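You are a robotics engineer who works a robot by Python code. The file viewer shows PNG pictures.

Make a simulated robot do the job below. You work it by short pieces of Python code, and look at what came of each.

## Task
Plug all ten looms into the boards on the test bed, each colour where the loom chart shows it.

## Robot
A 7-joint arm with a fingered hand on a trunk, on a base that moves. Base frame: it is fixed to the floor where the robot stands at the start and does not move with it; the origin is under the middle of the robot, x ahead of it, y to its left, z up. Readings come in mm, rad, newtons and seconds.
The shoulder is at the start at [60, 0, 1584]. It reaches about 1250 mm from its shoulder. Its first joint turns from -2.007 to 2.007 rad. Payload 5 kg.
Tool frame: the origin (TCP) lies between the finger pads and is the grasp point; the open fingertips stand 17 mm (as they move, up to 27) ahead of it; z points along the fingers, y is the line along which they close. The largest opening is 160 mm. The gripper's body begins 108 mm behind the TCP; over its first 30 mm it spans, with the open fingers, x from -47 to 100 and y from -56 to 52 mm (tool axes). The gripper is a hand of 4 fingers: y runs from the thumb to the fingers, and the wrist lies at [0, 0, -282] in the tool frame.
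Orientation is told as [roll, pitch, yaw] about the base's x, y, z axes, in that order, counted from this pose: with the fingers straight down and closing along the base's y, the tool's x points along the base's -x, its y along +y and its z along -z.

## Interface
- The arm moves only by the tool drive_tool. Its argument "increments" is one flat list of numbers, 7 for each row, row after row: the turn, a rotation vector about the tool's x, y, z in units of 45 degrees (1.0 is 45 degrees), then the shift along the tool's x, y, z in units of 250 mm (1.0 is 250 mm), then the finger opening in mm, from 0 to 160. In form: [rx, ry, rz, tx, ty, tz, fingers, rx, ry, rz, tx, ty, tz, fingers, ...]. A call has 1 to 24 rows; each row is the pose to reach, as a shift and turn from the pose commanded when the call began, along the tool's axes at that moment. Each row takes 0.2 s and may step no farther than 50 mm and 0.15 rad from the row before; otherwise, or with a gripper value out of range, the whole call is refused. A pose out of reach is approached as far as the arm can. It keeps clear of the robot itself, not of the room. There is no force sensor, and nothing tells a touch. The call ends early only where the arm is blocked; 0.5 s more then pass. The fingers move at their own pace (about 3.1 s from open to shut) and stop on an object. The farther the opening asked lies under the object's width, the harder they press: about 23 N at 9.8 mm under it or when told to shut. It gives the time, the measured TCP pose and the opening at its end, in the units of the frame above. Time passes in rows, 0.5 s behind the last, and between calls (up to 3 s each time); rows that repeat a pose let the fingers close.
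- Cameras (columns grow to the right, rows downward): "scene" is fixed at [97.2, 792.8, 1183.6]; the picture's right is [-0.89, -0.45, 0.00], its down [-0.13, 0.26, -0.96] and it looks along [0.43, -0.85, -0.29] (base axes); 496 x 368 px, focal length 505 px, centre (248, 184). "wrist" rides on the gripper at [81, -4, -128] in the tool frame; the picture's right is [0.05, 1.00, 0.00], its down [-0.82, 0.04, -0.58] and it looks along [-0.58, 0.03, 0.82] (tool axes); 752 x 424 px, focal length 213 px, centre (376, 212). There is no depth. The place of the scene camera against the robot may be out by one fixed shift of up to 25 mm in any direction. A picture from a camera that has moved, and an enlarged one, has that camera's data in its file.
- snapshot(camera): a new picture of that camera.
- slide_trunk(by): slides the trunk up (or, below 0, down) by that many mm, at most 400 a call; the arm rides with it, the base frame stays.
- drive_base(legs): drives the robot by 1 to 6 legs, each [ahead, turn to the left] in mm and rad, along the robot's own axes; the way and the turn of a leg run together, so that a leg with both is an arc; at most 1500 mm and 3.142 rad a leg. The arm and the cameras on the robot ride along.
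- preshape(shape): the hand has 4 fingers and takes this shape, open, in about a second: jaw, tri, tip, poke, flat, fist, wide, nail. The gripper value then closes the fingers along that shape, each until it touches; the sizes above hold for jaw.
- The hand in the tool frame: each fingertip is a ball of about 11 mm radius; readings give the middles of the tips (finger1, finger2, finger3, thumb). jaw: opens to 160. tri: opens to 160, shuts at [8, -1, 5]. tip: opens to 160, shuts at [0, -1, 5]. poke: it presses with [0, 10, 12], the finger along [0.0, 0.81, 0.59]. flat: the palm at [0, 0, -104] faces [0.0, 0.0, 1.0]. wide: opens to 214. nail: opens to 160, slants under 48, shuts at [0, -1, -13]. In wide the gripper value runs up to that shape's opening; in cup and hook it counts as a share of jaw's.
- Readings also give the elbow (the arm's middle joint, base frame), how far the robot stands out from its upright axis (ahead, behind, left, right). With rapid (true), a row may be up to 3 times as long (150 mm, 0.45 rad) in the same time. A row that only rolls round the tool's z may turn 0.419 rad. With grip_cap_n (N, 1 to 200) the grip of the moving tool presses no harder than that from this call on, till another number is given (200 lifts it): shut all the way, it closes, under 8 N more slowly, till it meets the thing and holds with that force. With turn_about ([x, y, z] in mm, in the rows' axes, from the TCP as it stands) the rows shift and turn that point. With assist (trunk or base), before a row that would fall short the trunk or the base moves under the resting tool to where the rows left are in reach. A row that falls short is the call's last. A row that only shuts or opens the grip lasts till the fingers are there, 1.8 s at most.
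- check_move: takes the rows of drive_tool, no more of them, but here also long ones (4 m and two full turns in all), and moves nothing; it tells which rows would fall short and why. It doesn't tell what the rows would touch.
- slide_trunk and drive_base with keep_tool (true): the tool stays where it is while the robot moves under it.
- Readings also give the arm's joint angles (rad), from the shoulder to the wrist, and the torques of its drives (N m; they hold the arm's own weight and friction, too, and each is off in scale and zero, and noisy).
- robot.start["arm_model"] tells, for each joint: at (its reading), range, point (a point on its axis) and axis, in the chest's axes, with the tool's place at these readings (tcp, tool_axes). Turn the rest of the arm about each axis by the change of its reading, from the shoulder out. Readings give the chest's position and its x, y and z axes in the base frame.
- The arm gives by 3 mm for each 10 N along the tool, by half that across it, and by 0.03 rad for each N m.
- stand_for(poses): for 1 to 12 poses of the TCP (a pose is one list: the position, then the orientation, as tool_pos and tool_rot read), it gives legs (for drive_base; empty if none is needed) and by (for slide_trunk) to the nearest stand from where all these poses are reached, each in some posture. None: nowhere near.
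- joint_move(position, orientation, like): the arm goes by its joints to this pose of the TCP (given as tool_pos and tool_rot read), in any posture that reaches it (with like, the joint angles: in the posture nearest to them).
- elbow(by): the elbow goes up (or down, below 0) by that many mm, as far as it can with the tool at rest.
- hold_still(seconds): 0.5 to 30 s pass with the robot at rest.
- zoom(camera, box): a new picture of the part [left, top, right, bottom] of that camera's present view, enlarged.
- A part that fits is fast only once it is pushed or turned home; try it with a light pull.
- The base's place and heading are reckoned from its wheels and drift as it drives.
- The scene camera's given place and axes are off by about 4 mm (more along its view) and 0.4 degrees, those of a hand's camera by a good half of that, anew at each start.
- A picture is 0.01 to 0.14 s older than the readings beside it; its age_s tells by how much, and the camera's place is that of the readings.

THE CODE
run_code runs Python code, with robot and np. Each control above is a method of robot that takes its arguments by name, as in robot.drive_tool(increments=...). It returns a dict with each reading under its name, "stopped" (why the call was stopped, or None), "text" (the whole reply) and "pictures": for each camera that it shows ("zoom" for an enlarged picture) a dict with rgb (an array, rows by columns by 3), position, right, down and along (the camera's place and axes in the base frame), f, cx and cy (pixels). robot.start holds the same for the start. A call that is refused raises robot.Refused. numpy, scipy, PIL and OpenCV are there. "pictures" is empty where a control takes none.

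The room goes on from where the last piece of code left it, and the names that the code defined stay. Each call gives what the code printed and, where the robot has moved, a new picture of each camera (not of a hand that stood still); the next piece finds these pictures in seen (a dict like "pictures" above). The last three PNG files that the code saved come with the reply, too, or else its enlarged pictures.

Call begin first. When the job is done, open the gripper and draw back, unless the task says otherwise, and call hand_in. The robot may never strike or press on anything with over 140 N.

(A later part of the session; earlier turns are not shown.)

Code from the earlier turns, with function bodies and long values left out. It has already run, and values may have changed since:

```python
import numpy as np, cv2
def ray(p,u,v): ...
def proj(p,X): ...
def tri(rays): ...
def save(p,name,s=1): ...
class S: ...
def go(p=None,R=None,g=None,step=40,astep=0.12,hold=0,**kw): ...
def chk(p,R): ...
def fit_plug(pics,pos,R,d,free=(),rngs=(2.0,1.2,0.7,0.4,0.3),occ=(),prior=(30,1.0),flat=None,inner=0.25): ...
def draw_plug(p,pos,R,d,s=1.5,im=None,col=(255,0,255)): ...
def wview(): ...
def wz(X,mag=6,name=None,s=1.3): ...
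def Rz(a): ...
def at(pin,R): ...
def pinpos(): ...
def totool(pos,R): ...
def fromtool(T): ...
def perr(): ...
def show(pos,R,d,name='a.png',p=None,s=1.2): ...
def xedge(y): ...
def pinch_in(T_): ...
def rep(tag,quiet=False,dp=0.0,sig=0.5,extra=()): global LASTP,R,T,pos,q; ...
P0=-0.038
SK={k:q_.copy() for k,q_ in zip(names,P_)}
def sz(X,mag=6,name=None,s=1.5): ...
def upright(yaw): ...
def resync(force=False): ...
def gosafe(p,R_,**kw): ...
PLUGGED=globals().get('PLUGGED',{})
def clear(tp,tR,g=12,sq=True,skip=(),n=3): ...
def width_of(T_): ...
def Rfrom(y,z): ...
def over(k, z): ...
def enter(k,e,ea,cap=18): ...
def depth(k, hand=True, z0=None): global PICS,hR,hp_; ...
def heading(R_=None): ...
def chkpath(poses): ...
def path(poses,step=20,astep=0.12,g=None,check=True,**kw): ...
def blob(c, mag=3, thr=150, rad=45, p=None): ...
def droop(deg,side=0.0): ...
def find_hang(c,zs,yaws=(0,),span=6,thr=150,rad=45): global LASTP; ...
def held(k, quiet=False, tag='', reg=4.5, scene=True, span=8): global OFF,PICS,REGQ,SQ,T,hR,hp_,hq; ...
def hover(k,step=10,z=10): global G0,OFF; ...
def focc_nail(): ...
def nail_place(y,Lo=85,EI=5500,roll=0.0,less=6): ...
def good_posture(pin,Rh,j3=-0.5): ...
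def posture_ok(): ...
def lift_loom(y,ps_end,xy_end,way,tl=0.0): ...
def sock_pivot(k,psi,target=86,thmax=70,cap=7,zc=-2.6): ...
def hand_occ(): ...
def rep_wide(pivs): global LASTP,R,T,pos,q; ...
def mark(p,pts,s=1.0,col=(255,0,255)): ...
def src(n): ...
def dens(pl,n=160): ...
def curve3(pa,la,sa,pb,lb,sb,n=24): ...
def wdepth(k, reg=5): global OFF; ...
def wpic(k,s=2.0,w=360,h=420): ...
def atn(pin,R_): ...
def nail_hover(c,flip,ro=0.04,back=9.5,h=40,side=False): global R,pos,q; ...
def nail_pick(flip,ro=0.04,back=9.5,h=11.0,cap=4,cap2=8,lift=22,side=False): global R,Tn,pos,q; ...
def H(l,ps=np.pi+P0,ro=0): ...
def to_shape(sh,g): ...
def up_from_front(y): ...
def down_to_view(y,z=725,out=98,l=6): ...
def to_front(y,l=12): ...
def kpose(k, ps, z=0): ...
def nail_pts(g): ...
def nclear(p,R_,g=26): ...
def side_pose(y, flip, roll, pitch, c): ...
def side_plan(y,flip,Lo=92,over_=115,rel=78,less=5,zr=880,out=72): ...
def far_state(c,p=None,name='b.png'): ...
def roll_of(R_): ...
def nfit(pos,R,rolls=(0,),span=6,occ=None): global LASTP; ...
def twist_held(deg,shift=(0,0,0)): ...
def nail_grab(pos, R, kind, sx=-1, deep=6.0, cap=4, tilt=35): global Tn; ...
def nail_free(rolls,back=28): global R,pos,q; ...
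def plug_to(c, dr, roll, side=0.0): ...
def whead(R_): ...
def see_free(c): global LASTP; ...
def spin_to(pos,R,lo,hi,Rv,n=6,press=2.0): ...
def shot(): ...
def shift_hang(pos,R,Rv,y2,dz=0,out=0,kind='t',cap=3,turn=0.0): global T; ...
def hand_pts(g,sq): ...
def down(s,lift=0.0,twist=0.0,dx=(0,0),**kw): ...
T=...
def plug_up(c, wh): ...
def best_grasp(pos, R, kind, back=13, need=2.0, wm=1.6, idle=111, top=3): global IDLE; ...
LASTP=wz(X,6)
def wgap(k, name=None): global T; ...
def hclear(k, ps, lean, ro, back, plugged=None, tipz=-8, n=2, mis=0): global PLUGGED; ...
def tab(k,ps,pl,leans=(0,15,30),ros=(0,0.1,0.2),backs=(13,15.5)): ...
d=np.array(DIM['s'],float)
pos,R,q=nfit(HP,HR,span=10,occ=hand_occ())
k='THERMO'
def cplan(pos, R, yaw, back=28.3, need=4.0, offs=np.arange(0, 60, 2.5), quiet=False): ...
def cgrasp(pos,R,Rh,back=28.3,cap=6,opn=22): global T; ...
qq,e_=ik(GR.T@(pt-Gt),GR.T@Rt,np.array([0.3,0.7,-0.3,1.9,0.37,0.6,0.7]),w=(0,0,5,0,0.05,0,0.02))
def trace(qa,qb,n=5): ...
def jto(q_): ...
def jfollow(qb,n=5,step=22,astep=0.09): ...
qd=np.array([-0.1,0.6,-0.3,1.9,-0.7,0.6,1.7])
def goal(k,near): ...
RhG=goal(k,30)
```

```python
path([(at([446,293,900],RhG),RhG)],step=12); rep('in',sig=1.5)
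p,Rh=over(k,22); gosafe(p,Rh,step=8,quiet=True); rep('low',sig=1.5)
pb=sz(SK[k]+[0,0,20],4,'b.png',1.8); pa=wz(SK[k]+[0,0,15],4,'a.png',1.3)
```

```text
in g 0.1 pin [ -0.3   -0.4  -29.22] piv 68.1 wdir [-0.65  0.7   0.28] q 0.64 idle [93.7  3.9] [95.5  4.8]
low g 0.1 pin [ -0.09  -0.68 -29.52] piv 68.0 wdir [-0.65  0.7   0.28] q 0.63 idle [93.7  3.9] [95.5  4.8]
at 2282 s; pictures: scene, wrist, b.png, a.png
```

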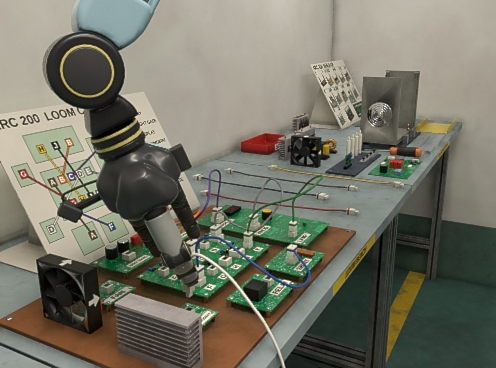

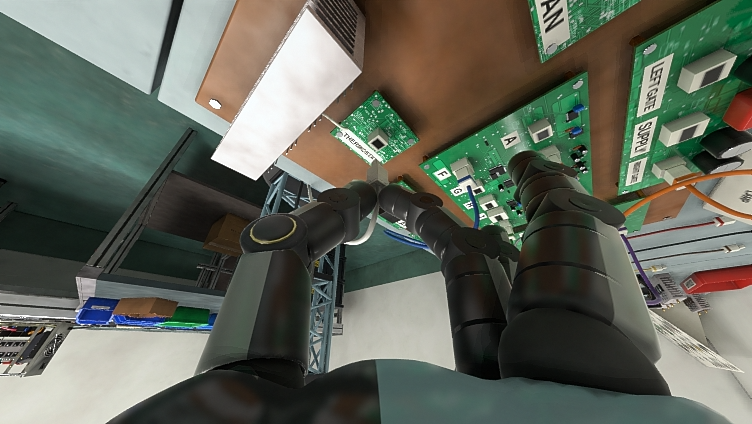

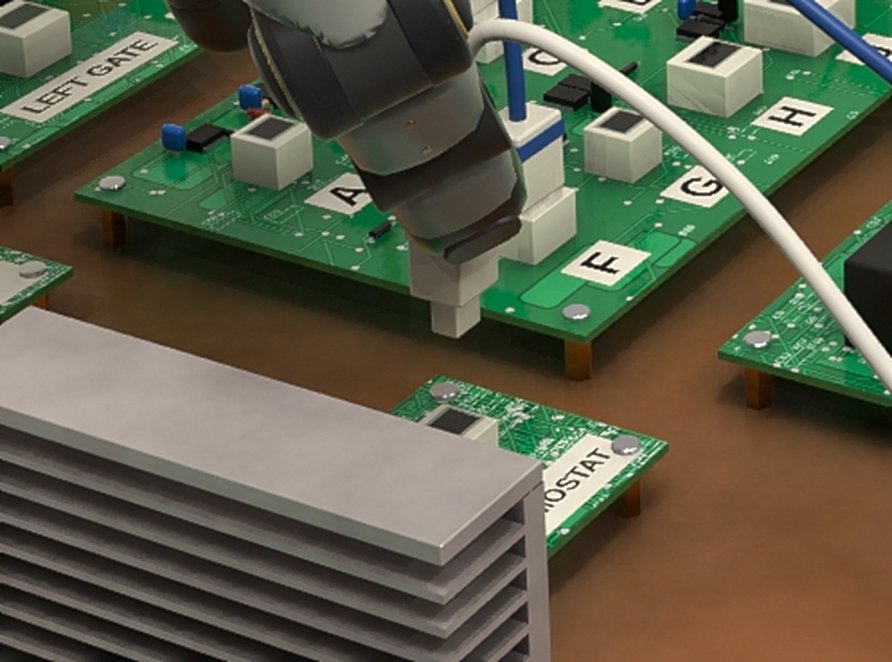

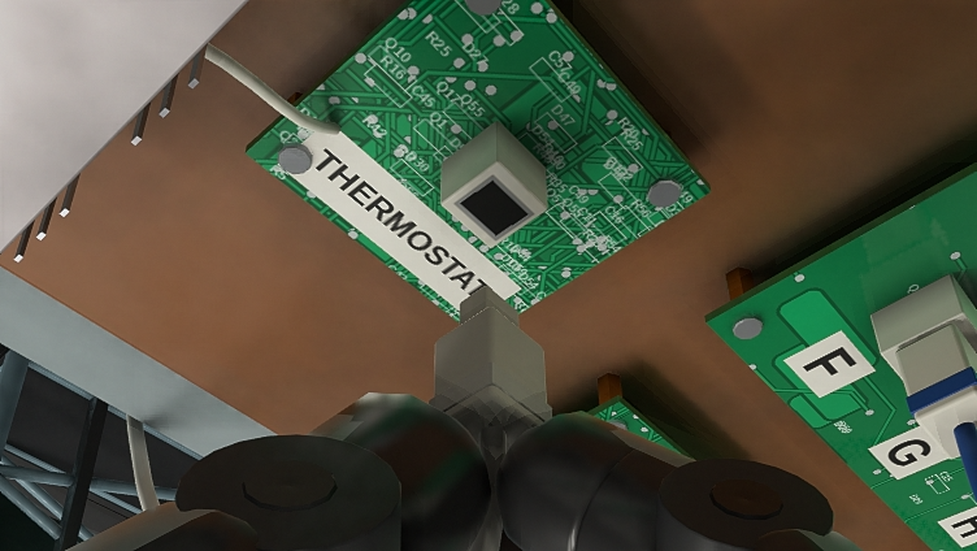

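```python
e,ea=hover(k)
e,ea=enter(k,e,ea,cap=16)
save(draw_plug(PICS[0],hp_,hR,d,1.2),'a.png'); save(draw_plug(PICS[1],hp_,hR,d,1.5),'b.png')
```

```text
clear when home [(13.8, 'idle-30', 'Fplug'), (14.1, 'th', 'sink'), (22.3, 'idle+30', 'main')]
 tip [-2.1  -1.36  9.74] ang [-0.1  0.1  0.1] q 0.64 reg 30 22 dq 2.21 pin [ -0.06  -0.76 -29.6 ] piv 68 OFF [2.02 1.16 0.18] g 0.1
 tip [1.02 0.1  5.57] ang [ 0.1 -0.2 -0.3] q 0.66 reg 20 14 dq 1.74 pin [  0.05  -0.86 -29.71] piv 68 OFF [ 1.02  1.08 -1.  ] g 0.1
 tip [0.15 0.24 1.56] ang [0.  0.  0.1] q 0.66 reg 17 12 dq 1.53 pin [  0.1   -0.91 -29.78] piv 68 OFF [ 0.81  0.81 -1.14] g 0.1
at 2286 s; pictures: scene, wrist, a.png, b.png
```

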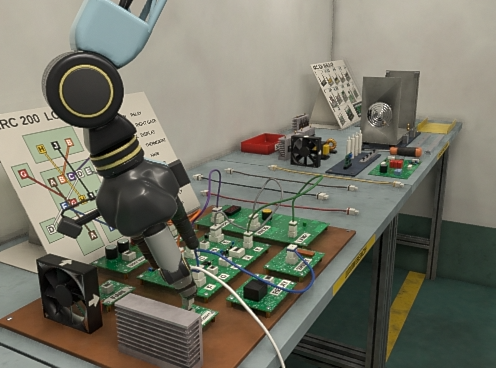

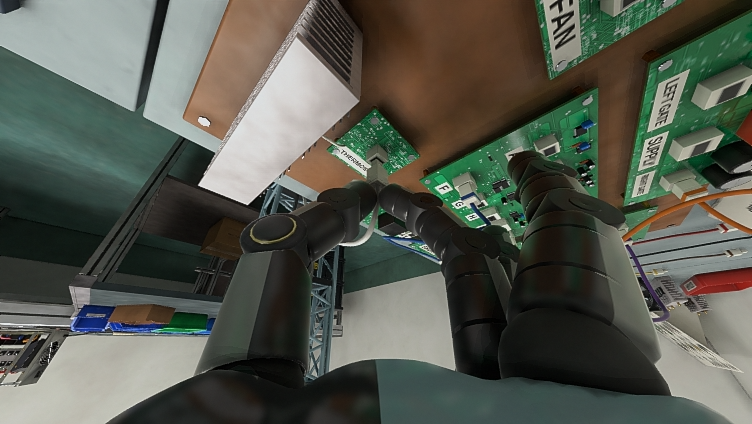

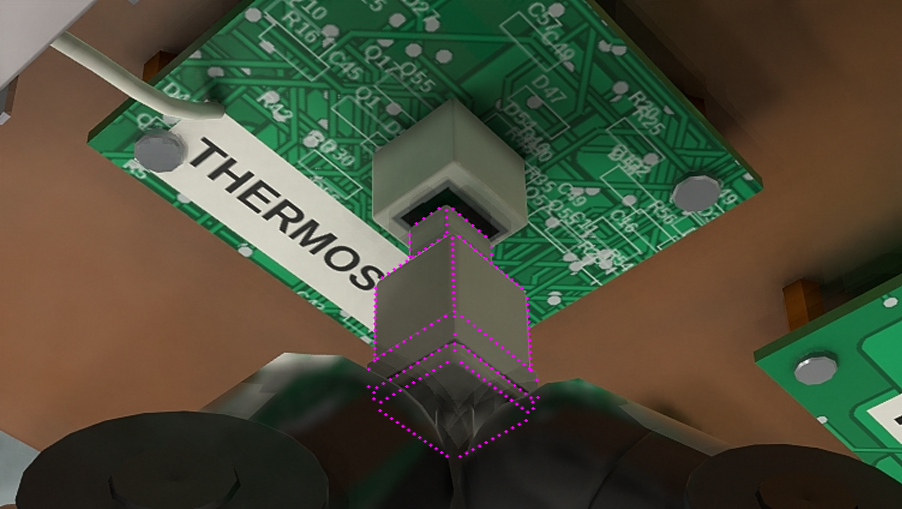

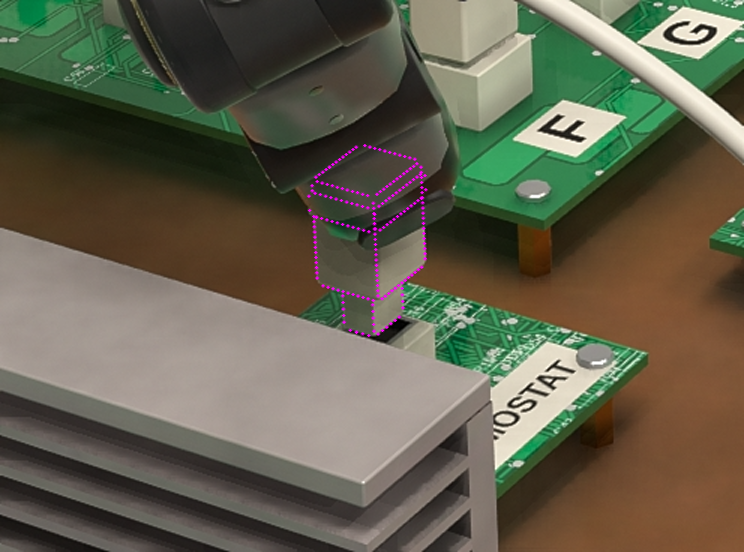

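```python
G0=perr()[0]
down(3.5,dx=(-0.1,-0.15)); z=wgap(k)
down(1.5); z=wgap(k)
down(1.5); z=wgap(k,'a.png'); pb=sz(SK[k]+[0,0,10],6,'b.png',1.5)
```

```text
tip -0.9 cc 0.72 q 0.59 ang [-2.1  0.7 -0.2] pin [  0.1   -0.91 -29.78] give [ 0.81 -0.36  0.4 ] g 0.1
  tip -1.4 cc 0.71 q 0.61 ang [-1.7  1.1 -0.2] pin [  0.09  -1.02 -29.48] give [ 1.81 -0.28  1.81] g 0.1
  tip -2.0 cc 0.71 q 0.62 ang [-1.8  1.6 -0.1] pin [  0.06  -1.1  -29.42] give [ 1.11 -0.87  1.61] g 0.1
at 2288 s; pictures: scene, wrist, a.png, b.png
```

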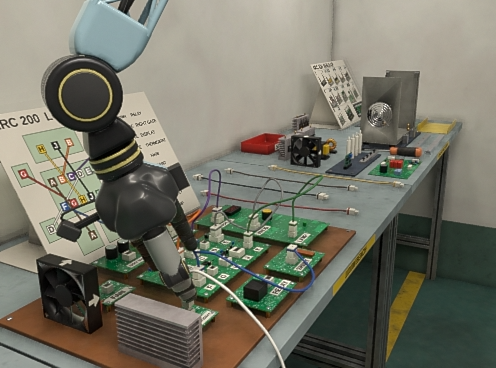

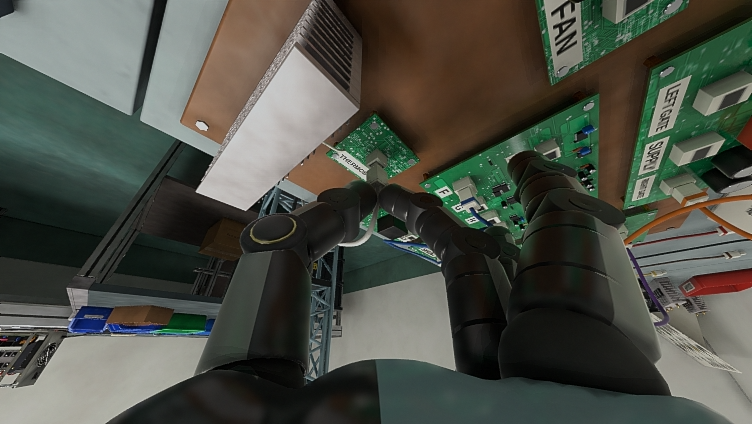

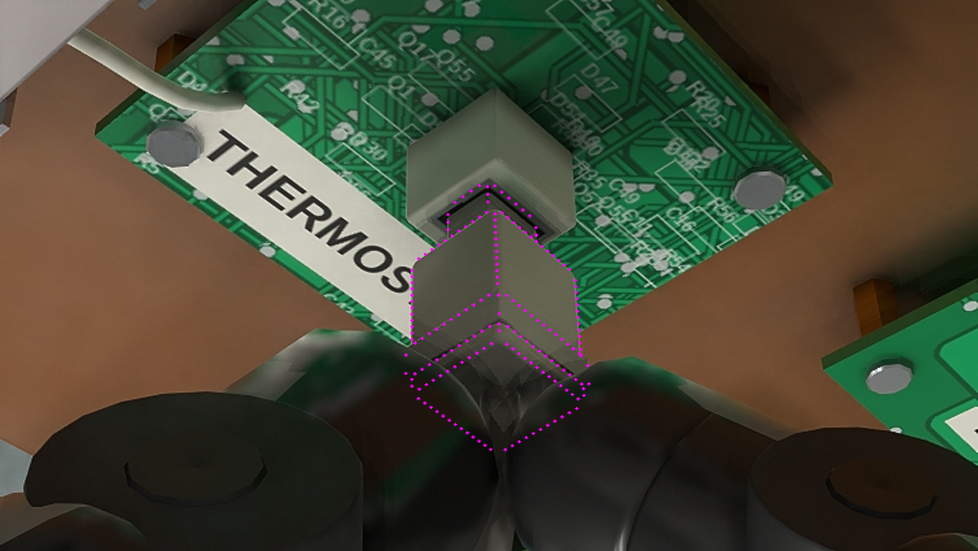

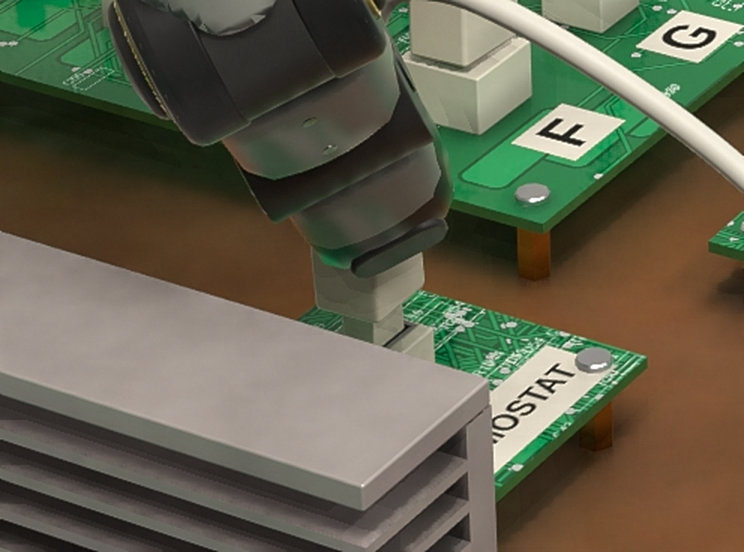

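```python
tx=open('/workdir/runs/start0/h28.py').read().replace("    global T\n    cp,cR=S.cp.copy()","    global T,WEA,WQ\n    cp,cR=S.cp.copy()").replace("        if name: save(draw_plug(pw,P1,R1,d,1.3),name)","        WEA=ea; WQ=(q_,cc)\n        if name: save(draw_plug(pw,P1,R1,d,1.3),name)")
tx+='''
def drive_home(k,n=9,step=1.8,gain=0.5,lift=0.0):
    # pushes on with the tilt fed back, till the tip has stopped at its depth
    zs=[]; L=8-pinch_in(T)[2]
    for i in range(n):
        dx=np.clip(np.array([-WEA[1],WEA[0]])*L*gain,-1,1)*(min(WQ)>0.45)
        down(step,dx=dx,lift=lift if i==0 else 0); zs.append(wgap(k,'a.png'))
        if np.abs(WEA[:2]).max()>0.14: print('leans'); break
        if len(zs)>1 and zs[-2]<-7.5 and zs[-1]>zs[-2]-0.3: break
    return zs[-1]
'''
open('/workdir/runs/start0/h28.py','w').write(tx); exec(tx,globals())
wgap(k); z=drive_home(k); print(np.round(S.r['joint torques'],1)); pb=sz(SK[k]+[0,0,10],6,'b.png',1.5)
```

```text
tip -2.0 cc 0.71 q 0.62 ang [-1.8  1.6 -0.1] pin [  0.04  -1.08 -29.39] give [ 1.11 -0.87  1.61] g 0.1
  tip -3.3 cc 0.72 q 0.66 ang [-0.9  1.3 -0.4] pin [  0.11  -1.22 -29.07] give [1.27 0.39 2.3 ] g 0.1
  tip -3.7 cc 0.72 q 0.64 ang [-0.   0.7 -0.3] pin [  0.11  -1.24 -28.8 ] give [1.39 0.26 3.7 ] g 0.1
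  tip -6.2 cc 0.68 q 0.63 ang [ 1.3 -0.8 -0.5] pin [  0.28  -1.37 -28.66] give [ 1.53 -0.54  3.6 ] g 0.1
  tip -7.9 cc 0.70 q 0.59 ang [ 0.1  1.1 -0.2] pin [  0.28  -1.37 -28.66] give [ 0.96 -1.95  2.8 ] g 0.1
  tip -8.2 cc 0.70 q 0.58 ang [-0.1  1.5 -0.3] pin [  0.28  -1.37 -28.66] give [ 3.14 -0.72  4.01] g 0.1
  tip -8.4 cc 0.70 q 0.52 ang [-0.  1. -0.] pin [  0.28  -1.37 -28.66] give [ 3.42 -0.51  5.71] g 0.1
[ -0.9 -35.1   5.6  -2.6   0.2  -1.6   0.8]
at 2292 s; pictures: scene, wrist, a.png, b.png
```

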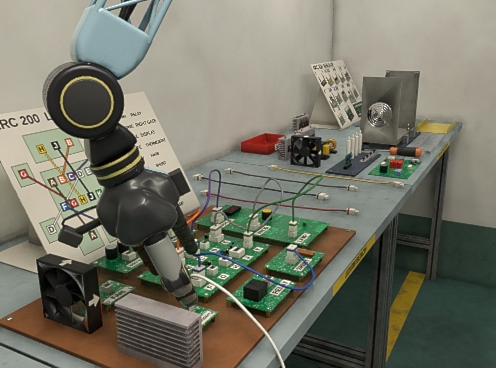

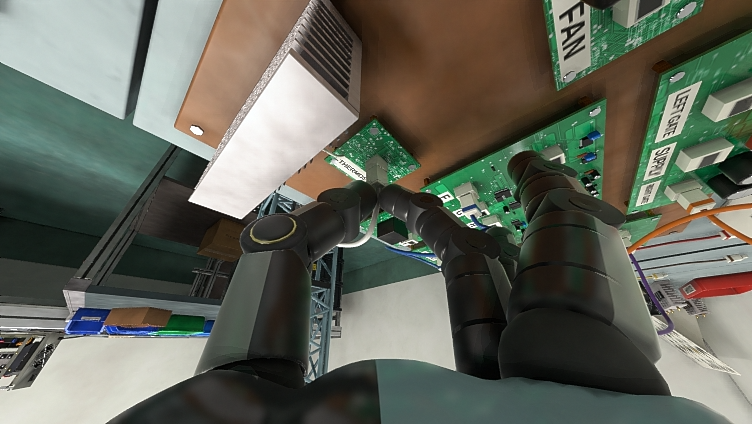

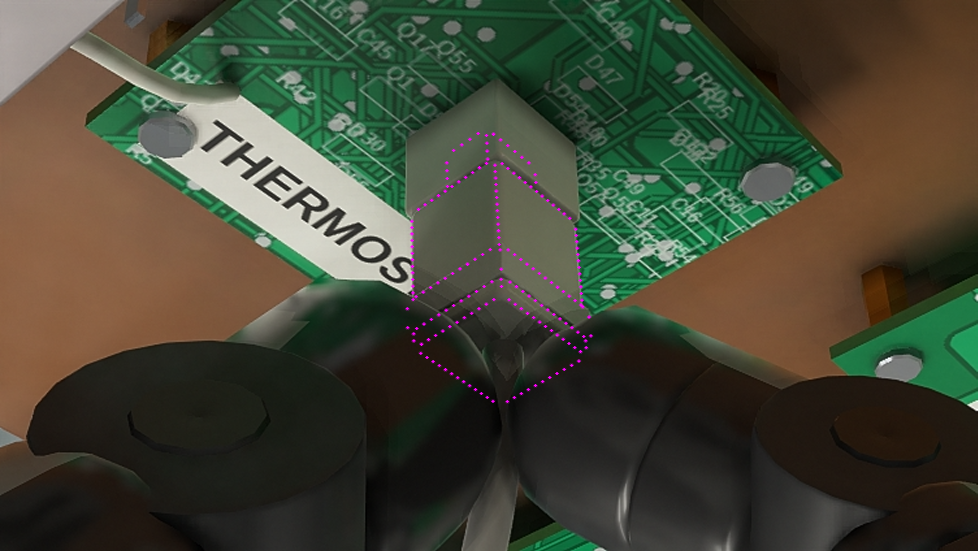

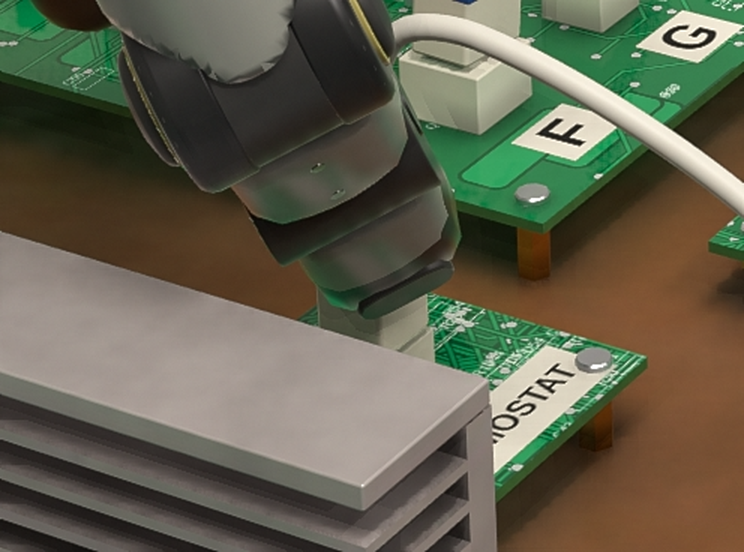

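```python
code='''
def finish(k,colour,opn=20,out=30,up=110,pull=-1.0):
    down(1.8); wgap(k); g0=(perr()[0]-G0)[2]
    go(S.cp+[0,0,min(9,g0+1)],step=1.5,quiet=True,contact=True); z=wgap(k)
    for i in range(3):
        if (perr()[0]-G0)[2]<pull or z>-7.6: break
        go(S.cp+[0,0,1.2],step=1.5,quiet=True,contact=True); z=wgap(k)
    down(5.5); z=wgap(k,'a.png')
    for i in range(4):
        if z<-7.9 and i: break
        down(1.8); z=wgap(k,'a.png')
    go(S.cp+[0,0,max(0,(perr()[0]-G0)[2]-1)],step=1.5,quiet=True,contact=True)
    go(g=opn,hold=4,quiet=True,contact=True); PLUGGED[k]=colour; resync()
    go(S.cp+[0,0,22],step=6,quiet=True); x=S.cR[:,0]*[1,1,0]
    gosafe(S.cp+x*out+[0,0,25],S.cR,step=10,quiet=True)
    if up: gosafe(S.cp+[0,0,up-47],S.cR,step=15,quiet=True); print('home?',k,depth(k,False))
'''
open('/workdir/runs/start0/h28.py','a').write(code); exec(code,globals())
finish(k,'white'); pb=sz([380,290,790],2.5,'b.png',2)
```

```text
tip -8.4 cc 0.70 q 0.52 ang [-0.2  1.8  0.1] pin [  0.28  -1.37 -28.66] give [ 3.53 -0.41  7.21] g 0.1
  tip -8.2 cc 0.67 q 0.55 ang [ 0.1 -0.7 -0.1] pin [  0.28  -1.37 -28.66] give [ 1.91 -0.69  1.59] g 0.1
  tip -8.2 cc 0.66 q 0.54 ang [ 0.1 -1.  -0.4] pin [  0.28  -1.37 -28.66] give [ 1.51 -0.98  0.89] g 0.1
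  tip -8.2 cc 0.70 q 0.51 ang [ 0.6 -1.5 -0.5] pin [  0.28  -1.37 -28.66] give [ 1.31 -1.68 -1.71] g 0.1
  tip -8.2 cc 0.72 q 0.56 ang [ 0.  -0.4 -0. ] pin [  0.28  -1.37 -28.66] give [ 1.51 -1.89  2.89] g 0.1
  tip -8.2 cc 0.72 q 0.58 ang [-0.   0.4  0.1] pin [  0.28  -1.37 -28.66] give [ 1.81 -1.79  4.49] g 0.1
home? THERMO (np.float64(-8.75), np.float64(1.86))
at 2304 s; pictures: scene, wrist, a.png, b.png
```

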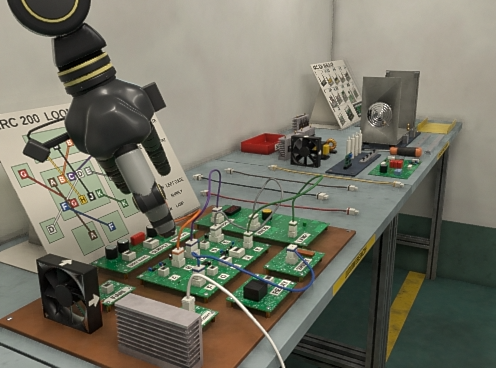

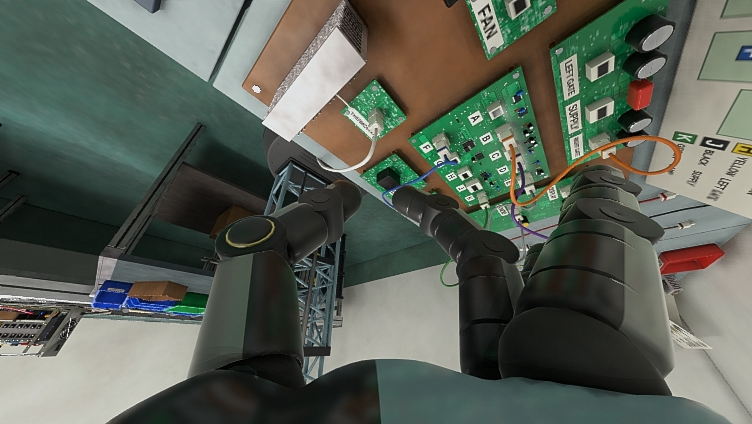

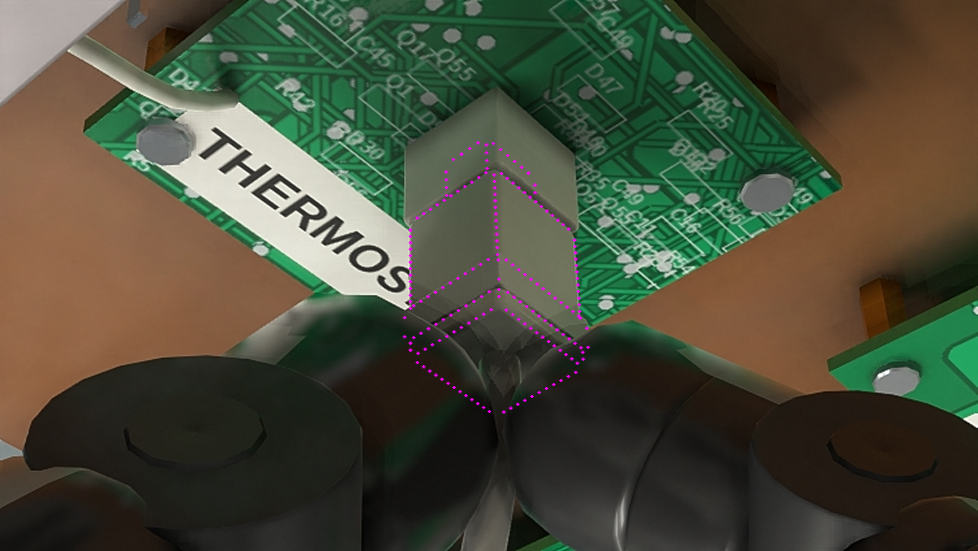

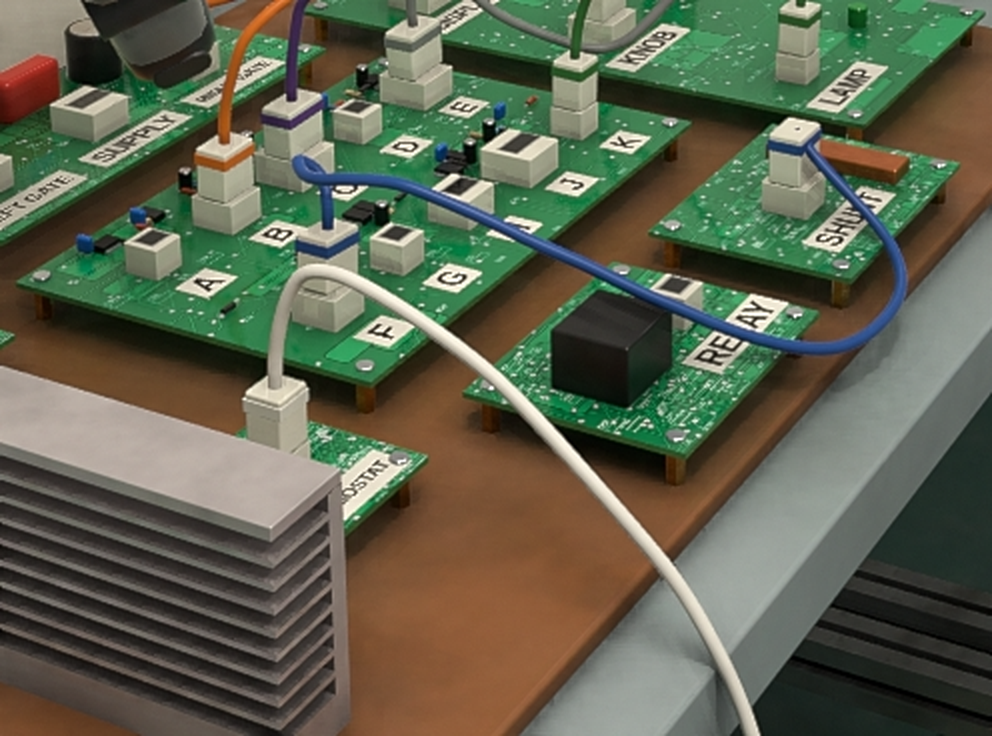

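```python
y=305; k='D'
to_front(y); print(S.r['joint angles'])
down_to_view(y,z=720,out=105,l=10)
pa=wz([xedge(y)-10,y,640],2,'a.png',1.5)
```

```text
want [-0.99  0.74 -0.5   2.06 -2.4  -0.31  1.53]
joint move None [-0.25  0.58  0.61] [-1.052, 0.759, -0.553, 2.058, -2.328, -0.335, 1.473]
resync [-0.25  0.58  0.61] [-3.05 -2.39 -2.72]
[-1.052, 0.759, -0.553, 2.058, -2.328, -0.335, 1.473]
[-0.529, 1.375, 0.297, 2.084, -2.412, 0.588, 1.477]
at 2315 s; pictures: scene, wrist, a.png
```

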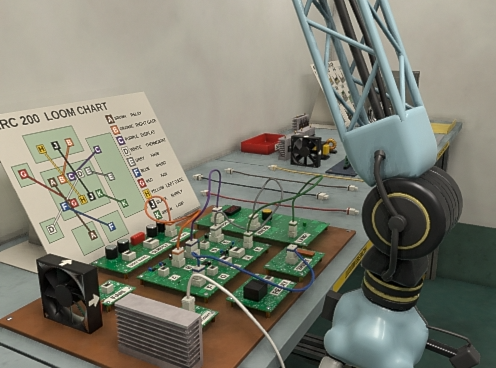

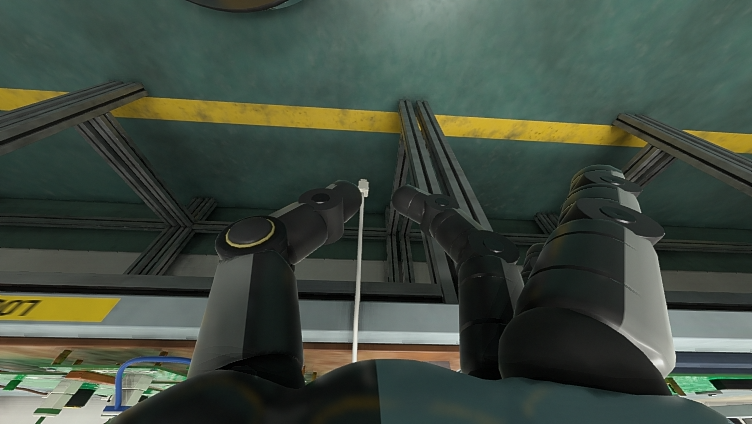

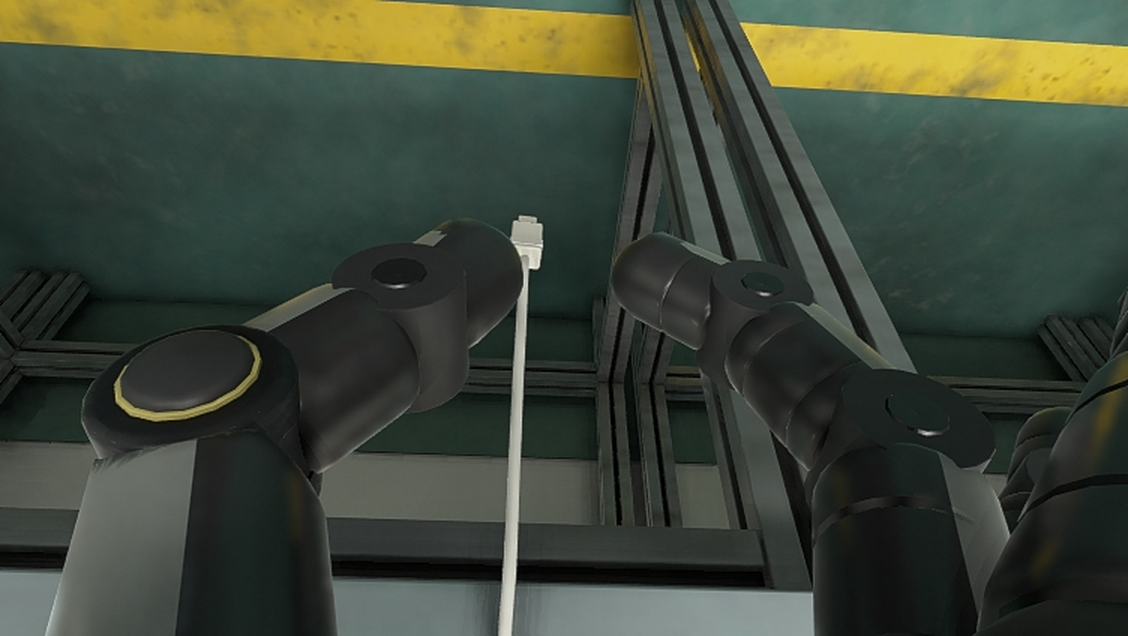

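```python
ra=ray(pa,528/1.5,238/1.5)
gosafe(at([225,287,675],H(14)),H(14),step=12,quiet=True,hold=3); print(S.r['joint angles'])
X0=ra[0]+ra[1]*265; X=blob(X0,3,150,60); print(X0,X)
rb=ray(wview(),*proj(wview(),X)); X,er=tri([ra,rb]); print(X,er)
pos,R,q=find_hang(X,[droop(90),droop(78),droop(100)],yaws=(0,)); show(pos,R,d); print(roll_of(R))
```

```text
[-0.51, 1.477, 0.281, 2.028, -2.499, 0.682, 1.515]
[273.07 289.58 626.23] [275.46 287.4  628.98]
[263.39 288.84 639.5 ] [1.7191286274509527, 1.7191286274508573]
hang [283.65 287.22 612.41] nose [ 0.05 -0.01 -1.  ] droop 93 width [ 0.13  0.99 -0.  ] q 0.71 from edge 31
5.121252980740038
at 2317 s; pictures: scene, wrist, a.png
```

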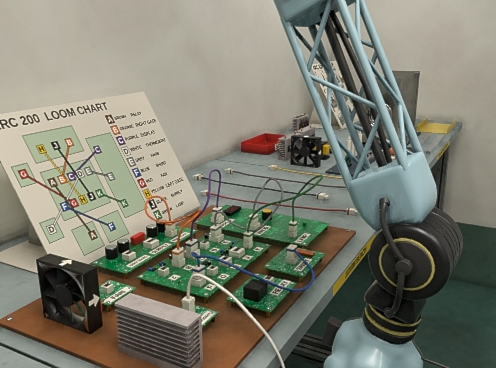

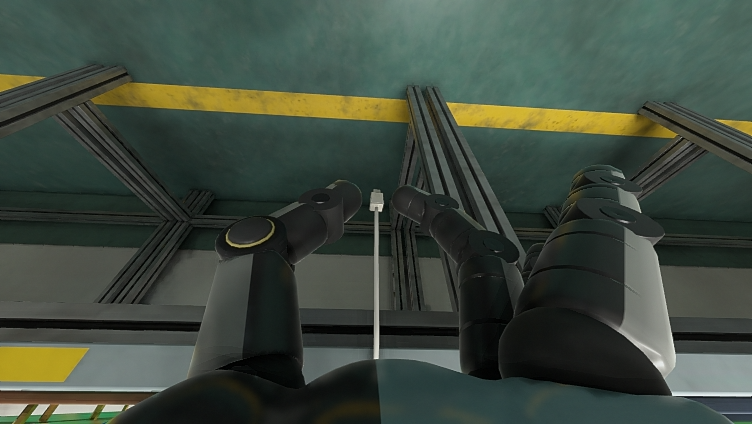

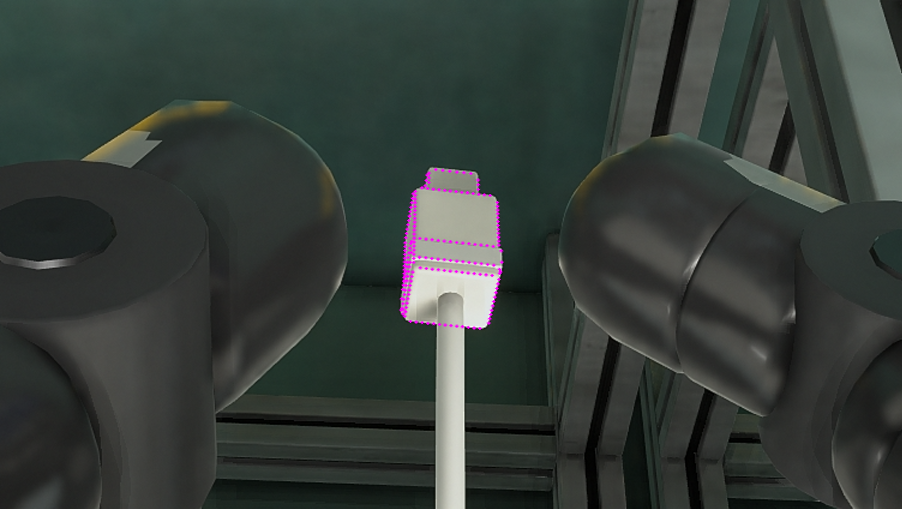

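```python
for yw in (-30,-20,-10,0,10,20):
    Rq=cplan(pos,R,yw)
    if Rq is None: continue
    l=np.degrees(np.arccos(Rq[:,2]@R[:,2])); print('    at D',hclear('D',0,l,0,29,mis=yw,n=3), chk(at(pos-28*R[:,2],Rq),Rq)[:90].split('\n')[0])
print(src('arm_clear'))
```

```text
no grasp at yaw -30
no grasp at yaw -20
plan: yaw -10 off 35.0 (5.1, 'idle-30', 'leg1') heading 163 z [ 0.59 -0.18 -0.79]
    at D [(8.4, 'th', 'Cplug'), (9.1, 'f2', 'Eplug'), (11.6, 'idle+30', 'lampb')] every row is in reach
plan: yaw 0 off 10.0 (6.9, 'idle-30', 'bench') heading 173 z [ 0.23 -0.03 -0.97]
    at D [(8.2, 'th', 'Cplug'), (9.9, 'f2', 'Eplug'), (14.4, 'idle+30', 'DISPLAYplug')] every row is in reach
plan: yaw 10 off 7.5 (6.2, 'palm', 'bench') heading 183 z [ 0.18 -0.   -0.98]
    at D [(8.4, 'th', 'Cplug'), (10.2, 'f2', 'Eplug'), (15.6, 'idle-30', 'KNOBplug')] every row is in reach
plan: yaw 20 off 10.0 (6.6, 'palm', 'bench') heading 193 z [ 0.22  0.03 -0.97]
    at D [(8.8, 'th', 'Cplug'), (10.8, 'f2', 'Eplug'), (18.9, 'thnail', 'C')] every row is in reach
#?? arm_clear
at 2317 s; pictures: scene, wrist
```

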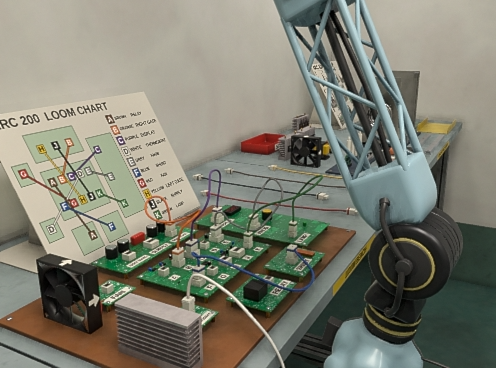

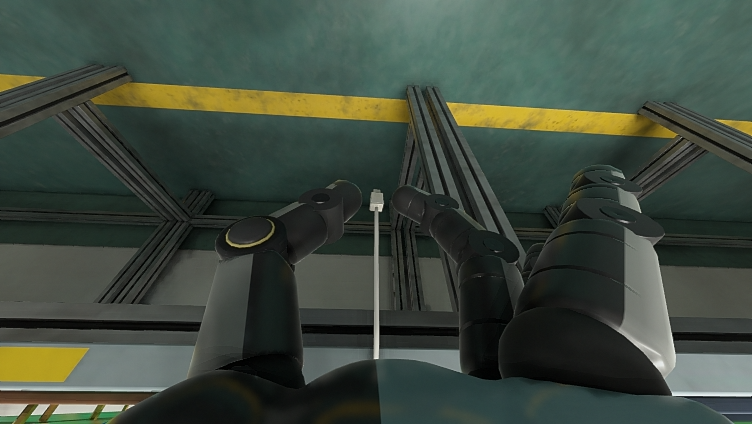

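```python
Rg=cplan(pos,R,3,offs=[22,25])
cgrasp(pos,R,Rg,cap=6); go(S.cp+[-14,0,6],step=5,quiet=True); go(g=0,hold=4,grip_cap_n=16,quiet=True); rep('cap16',sig=1.5)
show(pos,R,d,s=1.2); print(S.r['joint angles']); RhG=goal(k,0)
```

```text
plan: yaw 3 off 22 (19.8, 'idle-30', 'leg1') heading 176 z [ 0.42 -0.03 -0.91]
plug [282.54 288.05 609.62] nose [ 0.03 -0.   -1.  ] width [ 0.13  0.99 -0.  ] q 0.75
around [  1.17  -0.1  -27.85] 0.76
around [ -0.76   0.23 -27.95] 0.74
closed g 0.0 pin [ -0.12  -0.07 -29.92] piv 66.3 wdir [-0.05  1.    0.02] q 0.75 idle [104.   1.] [104.6   0.3]
cap16 g 0.0 pin [  0.76  -3.2  -29.82] piv 63.8 wdir [-0.    0.97  0.23] q 0.68 idle [107.2  -1.3] [95.3  4.5]
[-0.555, 1.557, 0.26, 1.948, -2.499, 0.867, 1.573]
heading 4 z [-0.43 -0.21 -0.88] [(4.4, 'th', 'Cplug'), (15.4, 'f2', 'Eplug'), (16.5, 'thnail', 'C')]
at 2328 s; pictures: scene, wrist, a.png
```

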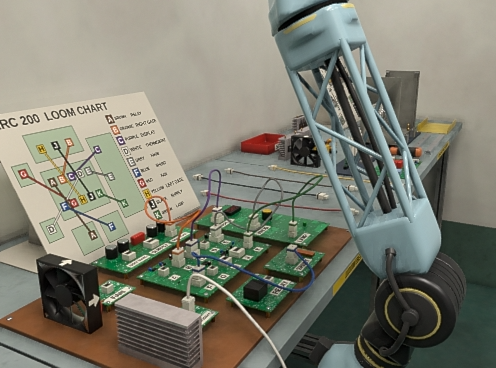

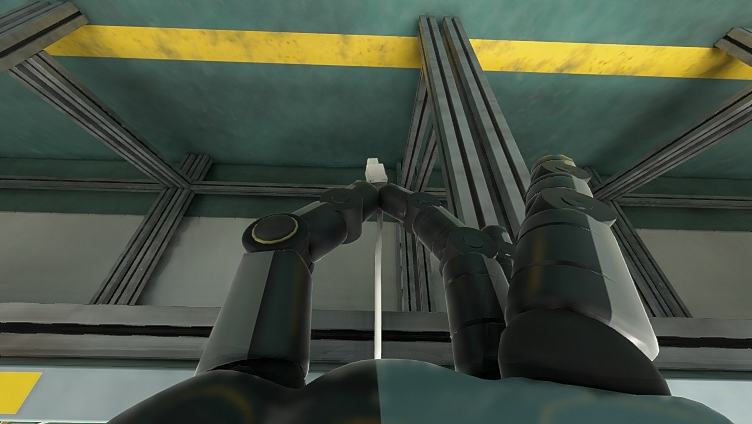

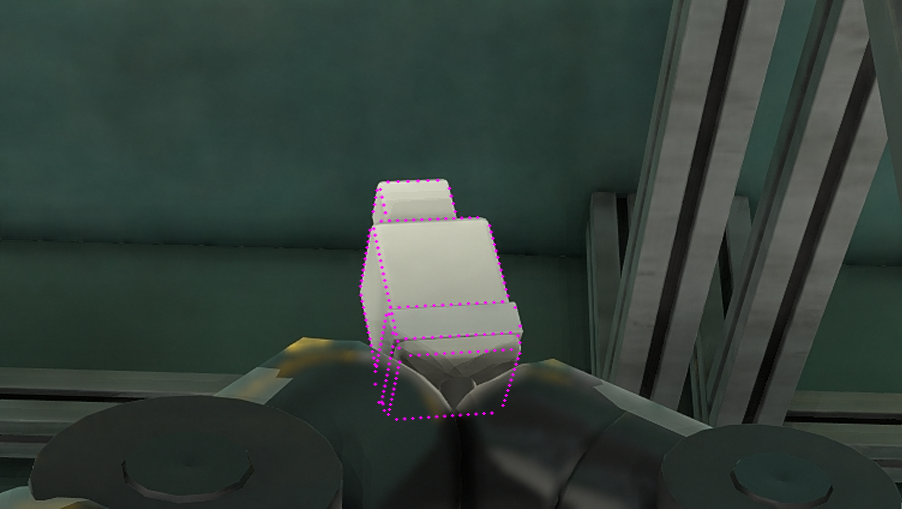

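```python
go(S.cp-[-14,0,6],step=5,quiet=True); go(g=22,hold=4,quiet=True); go(S.cp+S.cR[:,0]*16,step=5,quiet=True,hold=6)
pos,R,q=nfit(np.array([282.5,288,610]),Rfrom(np.array([0.13,0.99,0]),np.array([0.03,0,-1.0])),span=8,occ=hand_occ())
Rg=cplan(pos,R,0,offs=[22,25])
cgrasp(pos,R,Rg,back=29.8,cap=6); go(S.cp+[-14,0,6],step=5,quiet=True); rep('away',sig=1.5); go(g=0,hold=4,grip_cap_n=11,quiet=True); rep('cap11',sig=1.5)
show(pos,R,d,s=1.2); print(S.r['fingertips']); RhG=goal(k,0)
```

```text
plug [281.62 288.57 609.05] nose [-0.02 -0.01 -1.  ] roll 13 q 0.74
no grasp at yaw 0
Traceback (most recent call last):
  File "code392", line 4, in <module>
    cgrasp(pos,R,Rg,back=29.8,cap=6); go(S.cp+[-14,0,6],step=5,quiet=True); rep('away',sig=1.5); go(g=0,hold=4,grip_cap_n=11,quiet=True); rep('cap11',sig=1.5)
    ~~~~~~^^^^^^^^^^^^^^^^^^^^^^^^^^
TypeError: 'NoneType' object is not subscriptable
at 2333 s; pictures: scene, wrist, 2999_zoom.png
```

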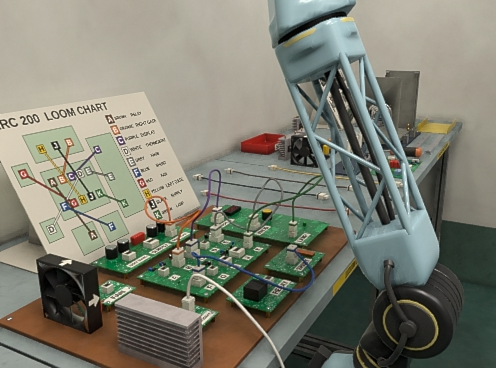

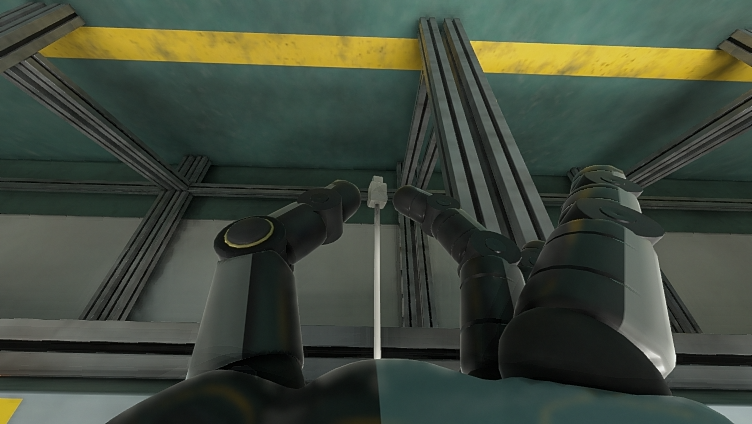

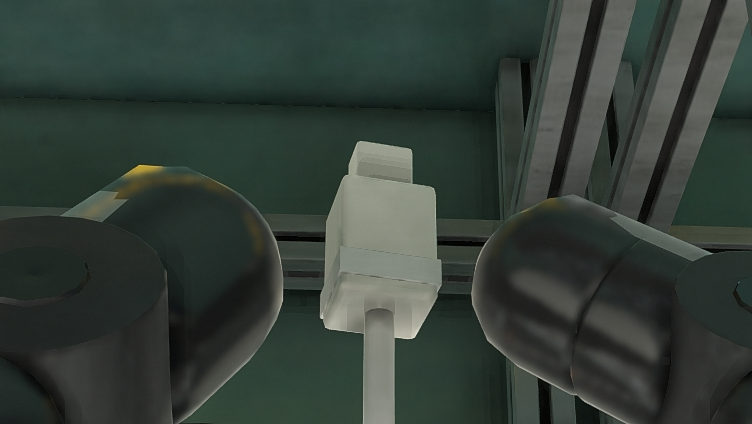

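```python
Rg=cplan(pos,R,10,offs=[22,25])
cgrasp(pos,R,Rg,back=29.8,cap=6); go(S.cp+[-14,0,6],step=5,quiet=True); rep('away',sig=1.5); go(g=0,hold=4,grip_cap_n=11,quiet=True); rep('cap11',sig=1.5)
show(pos,R,d,s=1.2); print(S.r['fingertips']); RhG=goal(k,0)
```

```text
plan: yaw 10 off 22 (17.1, 'idle-30', 'leg1') heading 175 z [ 0.36 -0.05 -0.93]
plug [281.2  287.53 608.74] nose [-0.03 -0.01 -1.  ] width [ 0.26  0.97 -0.02] q 0.69
around [ -0.64  -0.47 -28.95] 0.76
closed g 0.0 pin [  0.55  -0.17 -30.67] piv 65.7 wdir [-0.49  0.84  0.24] q 0.36 idle [99.3  2.5] [99.2  3. ]
away g 0.0 pin [  0.44   0.16 -30.86] piv 74.9 wdir [-0.14  0.99  0.07] q 0.29 idle [94.5  4.9] [93.7  4. ]
cap11 g 0.0 pin [  1.29   0.18 -30.9 ] piv 66.4 wdir [-0.39  0.91  0.17] q 0.29 idle [94.7  4. ] [93.7  4. ]
[[29.8, 94.7, 4.0], [1.0, 9.9, 7.9], [-30.1, 93.7, 4.0], [0.2, -13.7, 5.2]]
heading 23 z [-0.37 -0.16 -0.92] [(10.2, 'th', 'Cplug'), (12.5, 'f2', 'Eplug'), (20.0, 'idle+30', 'gates')]
at 2343 s; pictures: scene, wrist, a.png
```

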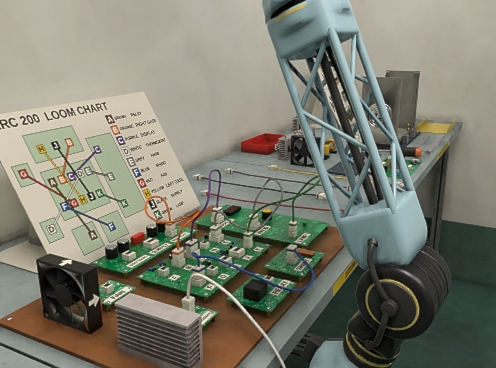

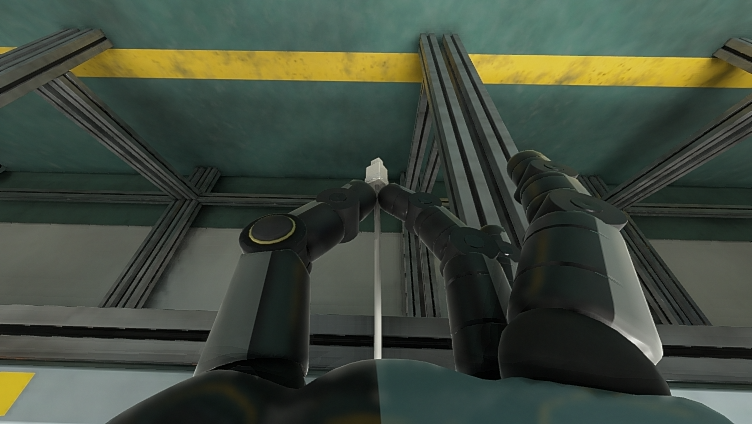

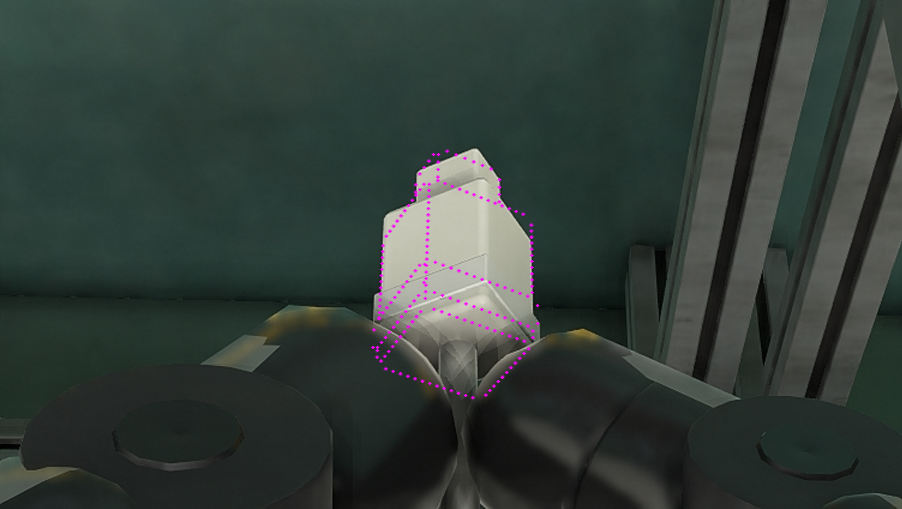

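```python
code='''
def crep(tag,rolls=(0,),wide=(-60,-45,-30,-15,15,30,45,60),good=0.58,extra=()):
    # pose of the plug that hangs from the cable pinch; searches over its roll when the first fit is poor
    global T,pos,R,q,LASTP
    P0_,R0_=fromtool(T); pp=pinpos(); pi0=np.array([0,0,pinch_in(T)[2]]); p=wz(P0_,6); LASTP=p; occ=hand_occ()
    pri=lambda p_,R_:(R_.T@(pp-p_)-pi0)/np.array([1.5,3,1.5]); res=[]
    for group in (rolls,wide):
        for a in group:
            for rg in ((0.7,0.5,0.3,0.3),(1.5,1,0.6,0.4,0.3)):
                res.append(fit_plug([p]+list(extra),P0_,R0_@Rz(np.radians(a)),d,rngs=rg,occ=occ,flat=pri))
        b=max(res,key=lambda r:r[3])
        if b[3]>good: break
    pos,R,d_,q=b; T=totool(pos,R); n=T[1][:,2]; f=np.array(S.r['fingertips'])
    print(tag,'g',S.g,'pin',pinch_in(T),'lean %.1f side %.1f'%(np.degrees(np.arctan2(n[0],n[2])),np.degrees(np.arcsin(n[1]))),'yaw %.1f'%((np.degrees(np.arctan2(-T[1][:,1]@np.cross([0,1,0],n),T[1][1,1]))+90)%180-90),'q %.2f'%q,'idle',f[0][1],f[2][1]); return q
'''
open('/workdir/runs/start0/h28.py','a').write(code); exec(code,globals())
crep('refit',rolls=(-30,-45,-60,30,45,60,-120,120)); show(pos,R,d); RhG=goal(k,0)
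```

```text
refit g 0.0 pin [ -0.1    0.19 -31.18] lean 21.4 side -0.7 yaw -36.9 q 0.70 idle 94.7 93.7
heading -39 z [-0.29  0.22 -0.93] [(9.6, 'thnail', 'Cplug'), (10.7, 'idle+30', 'KNOBplug'), (13.1, 'f2', 'Eplug')]
at 2343 s; pictures: a.png
```

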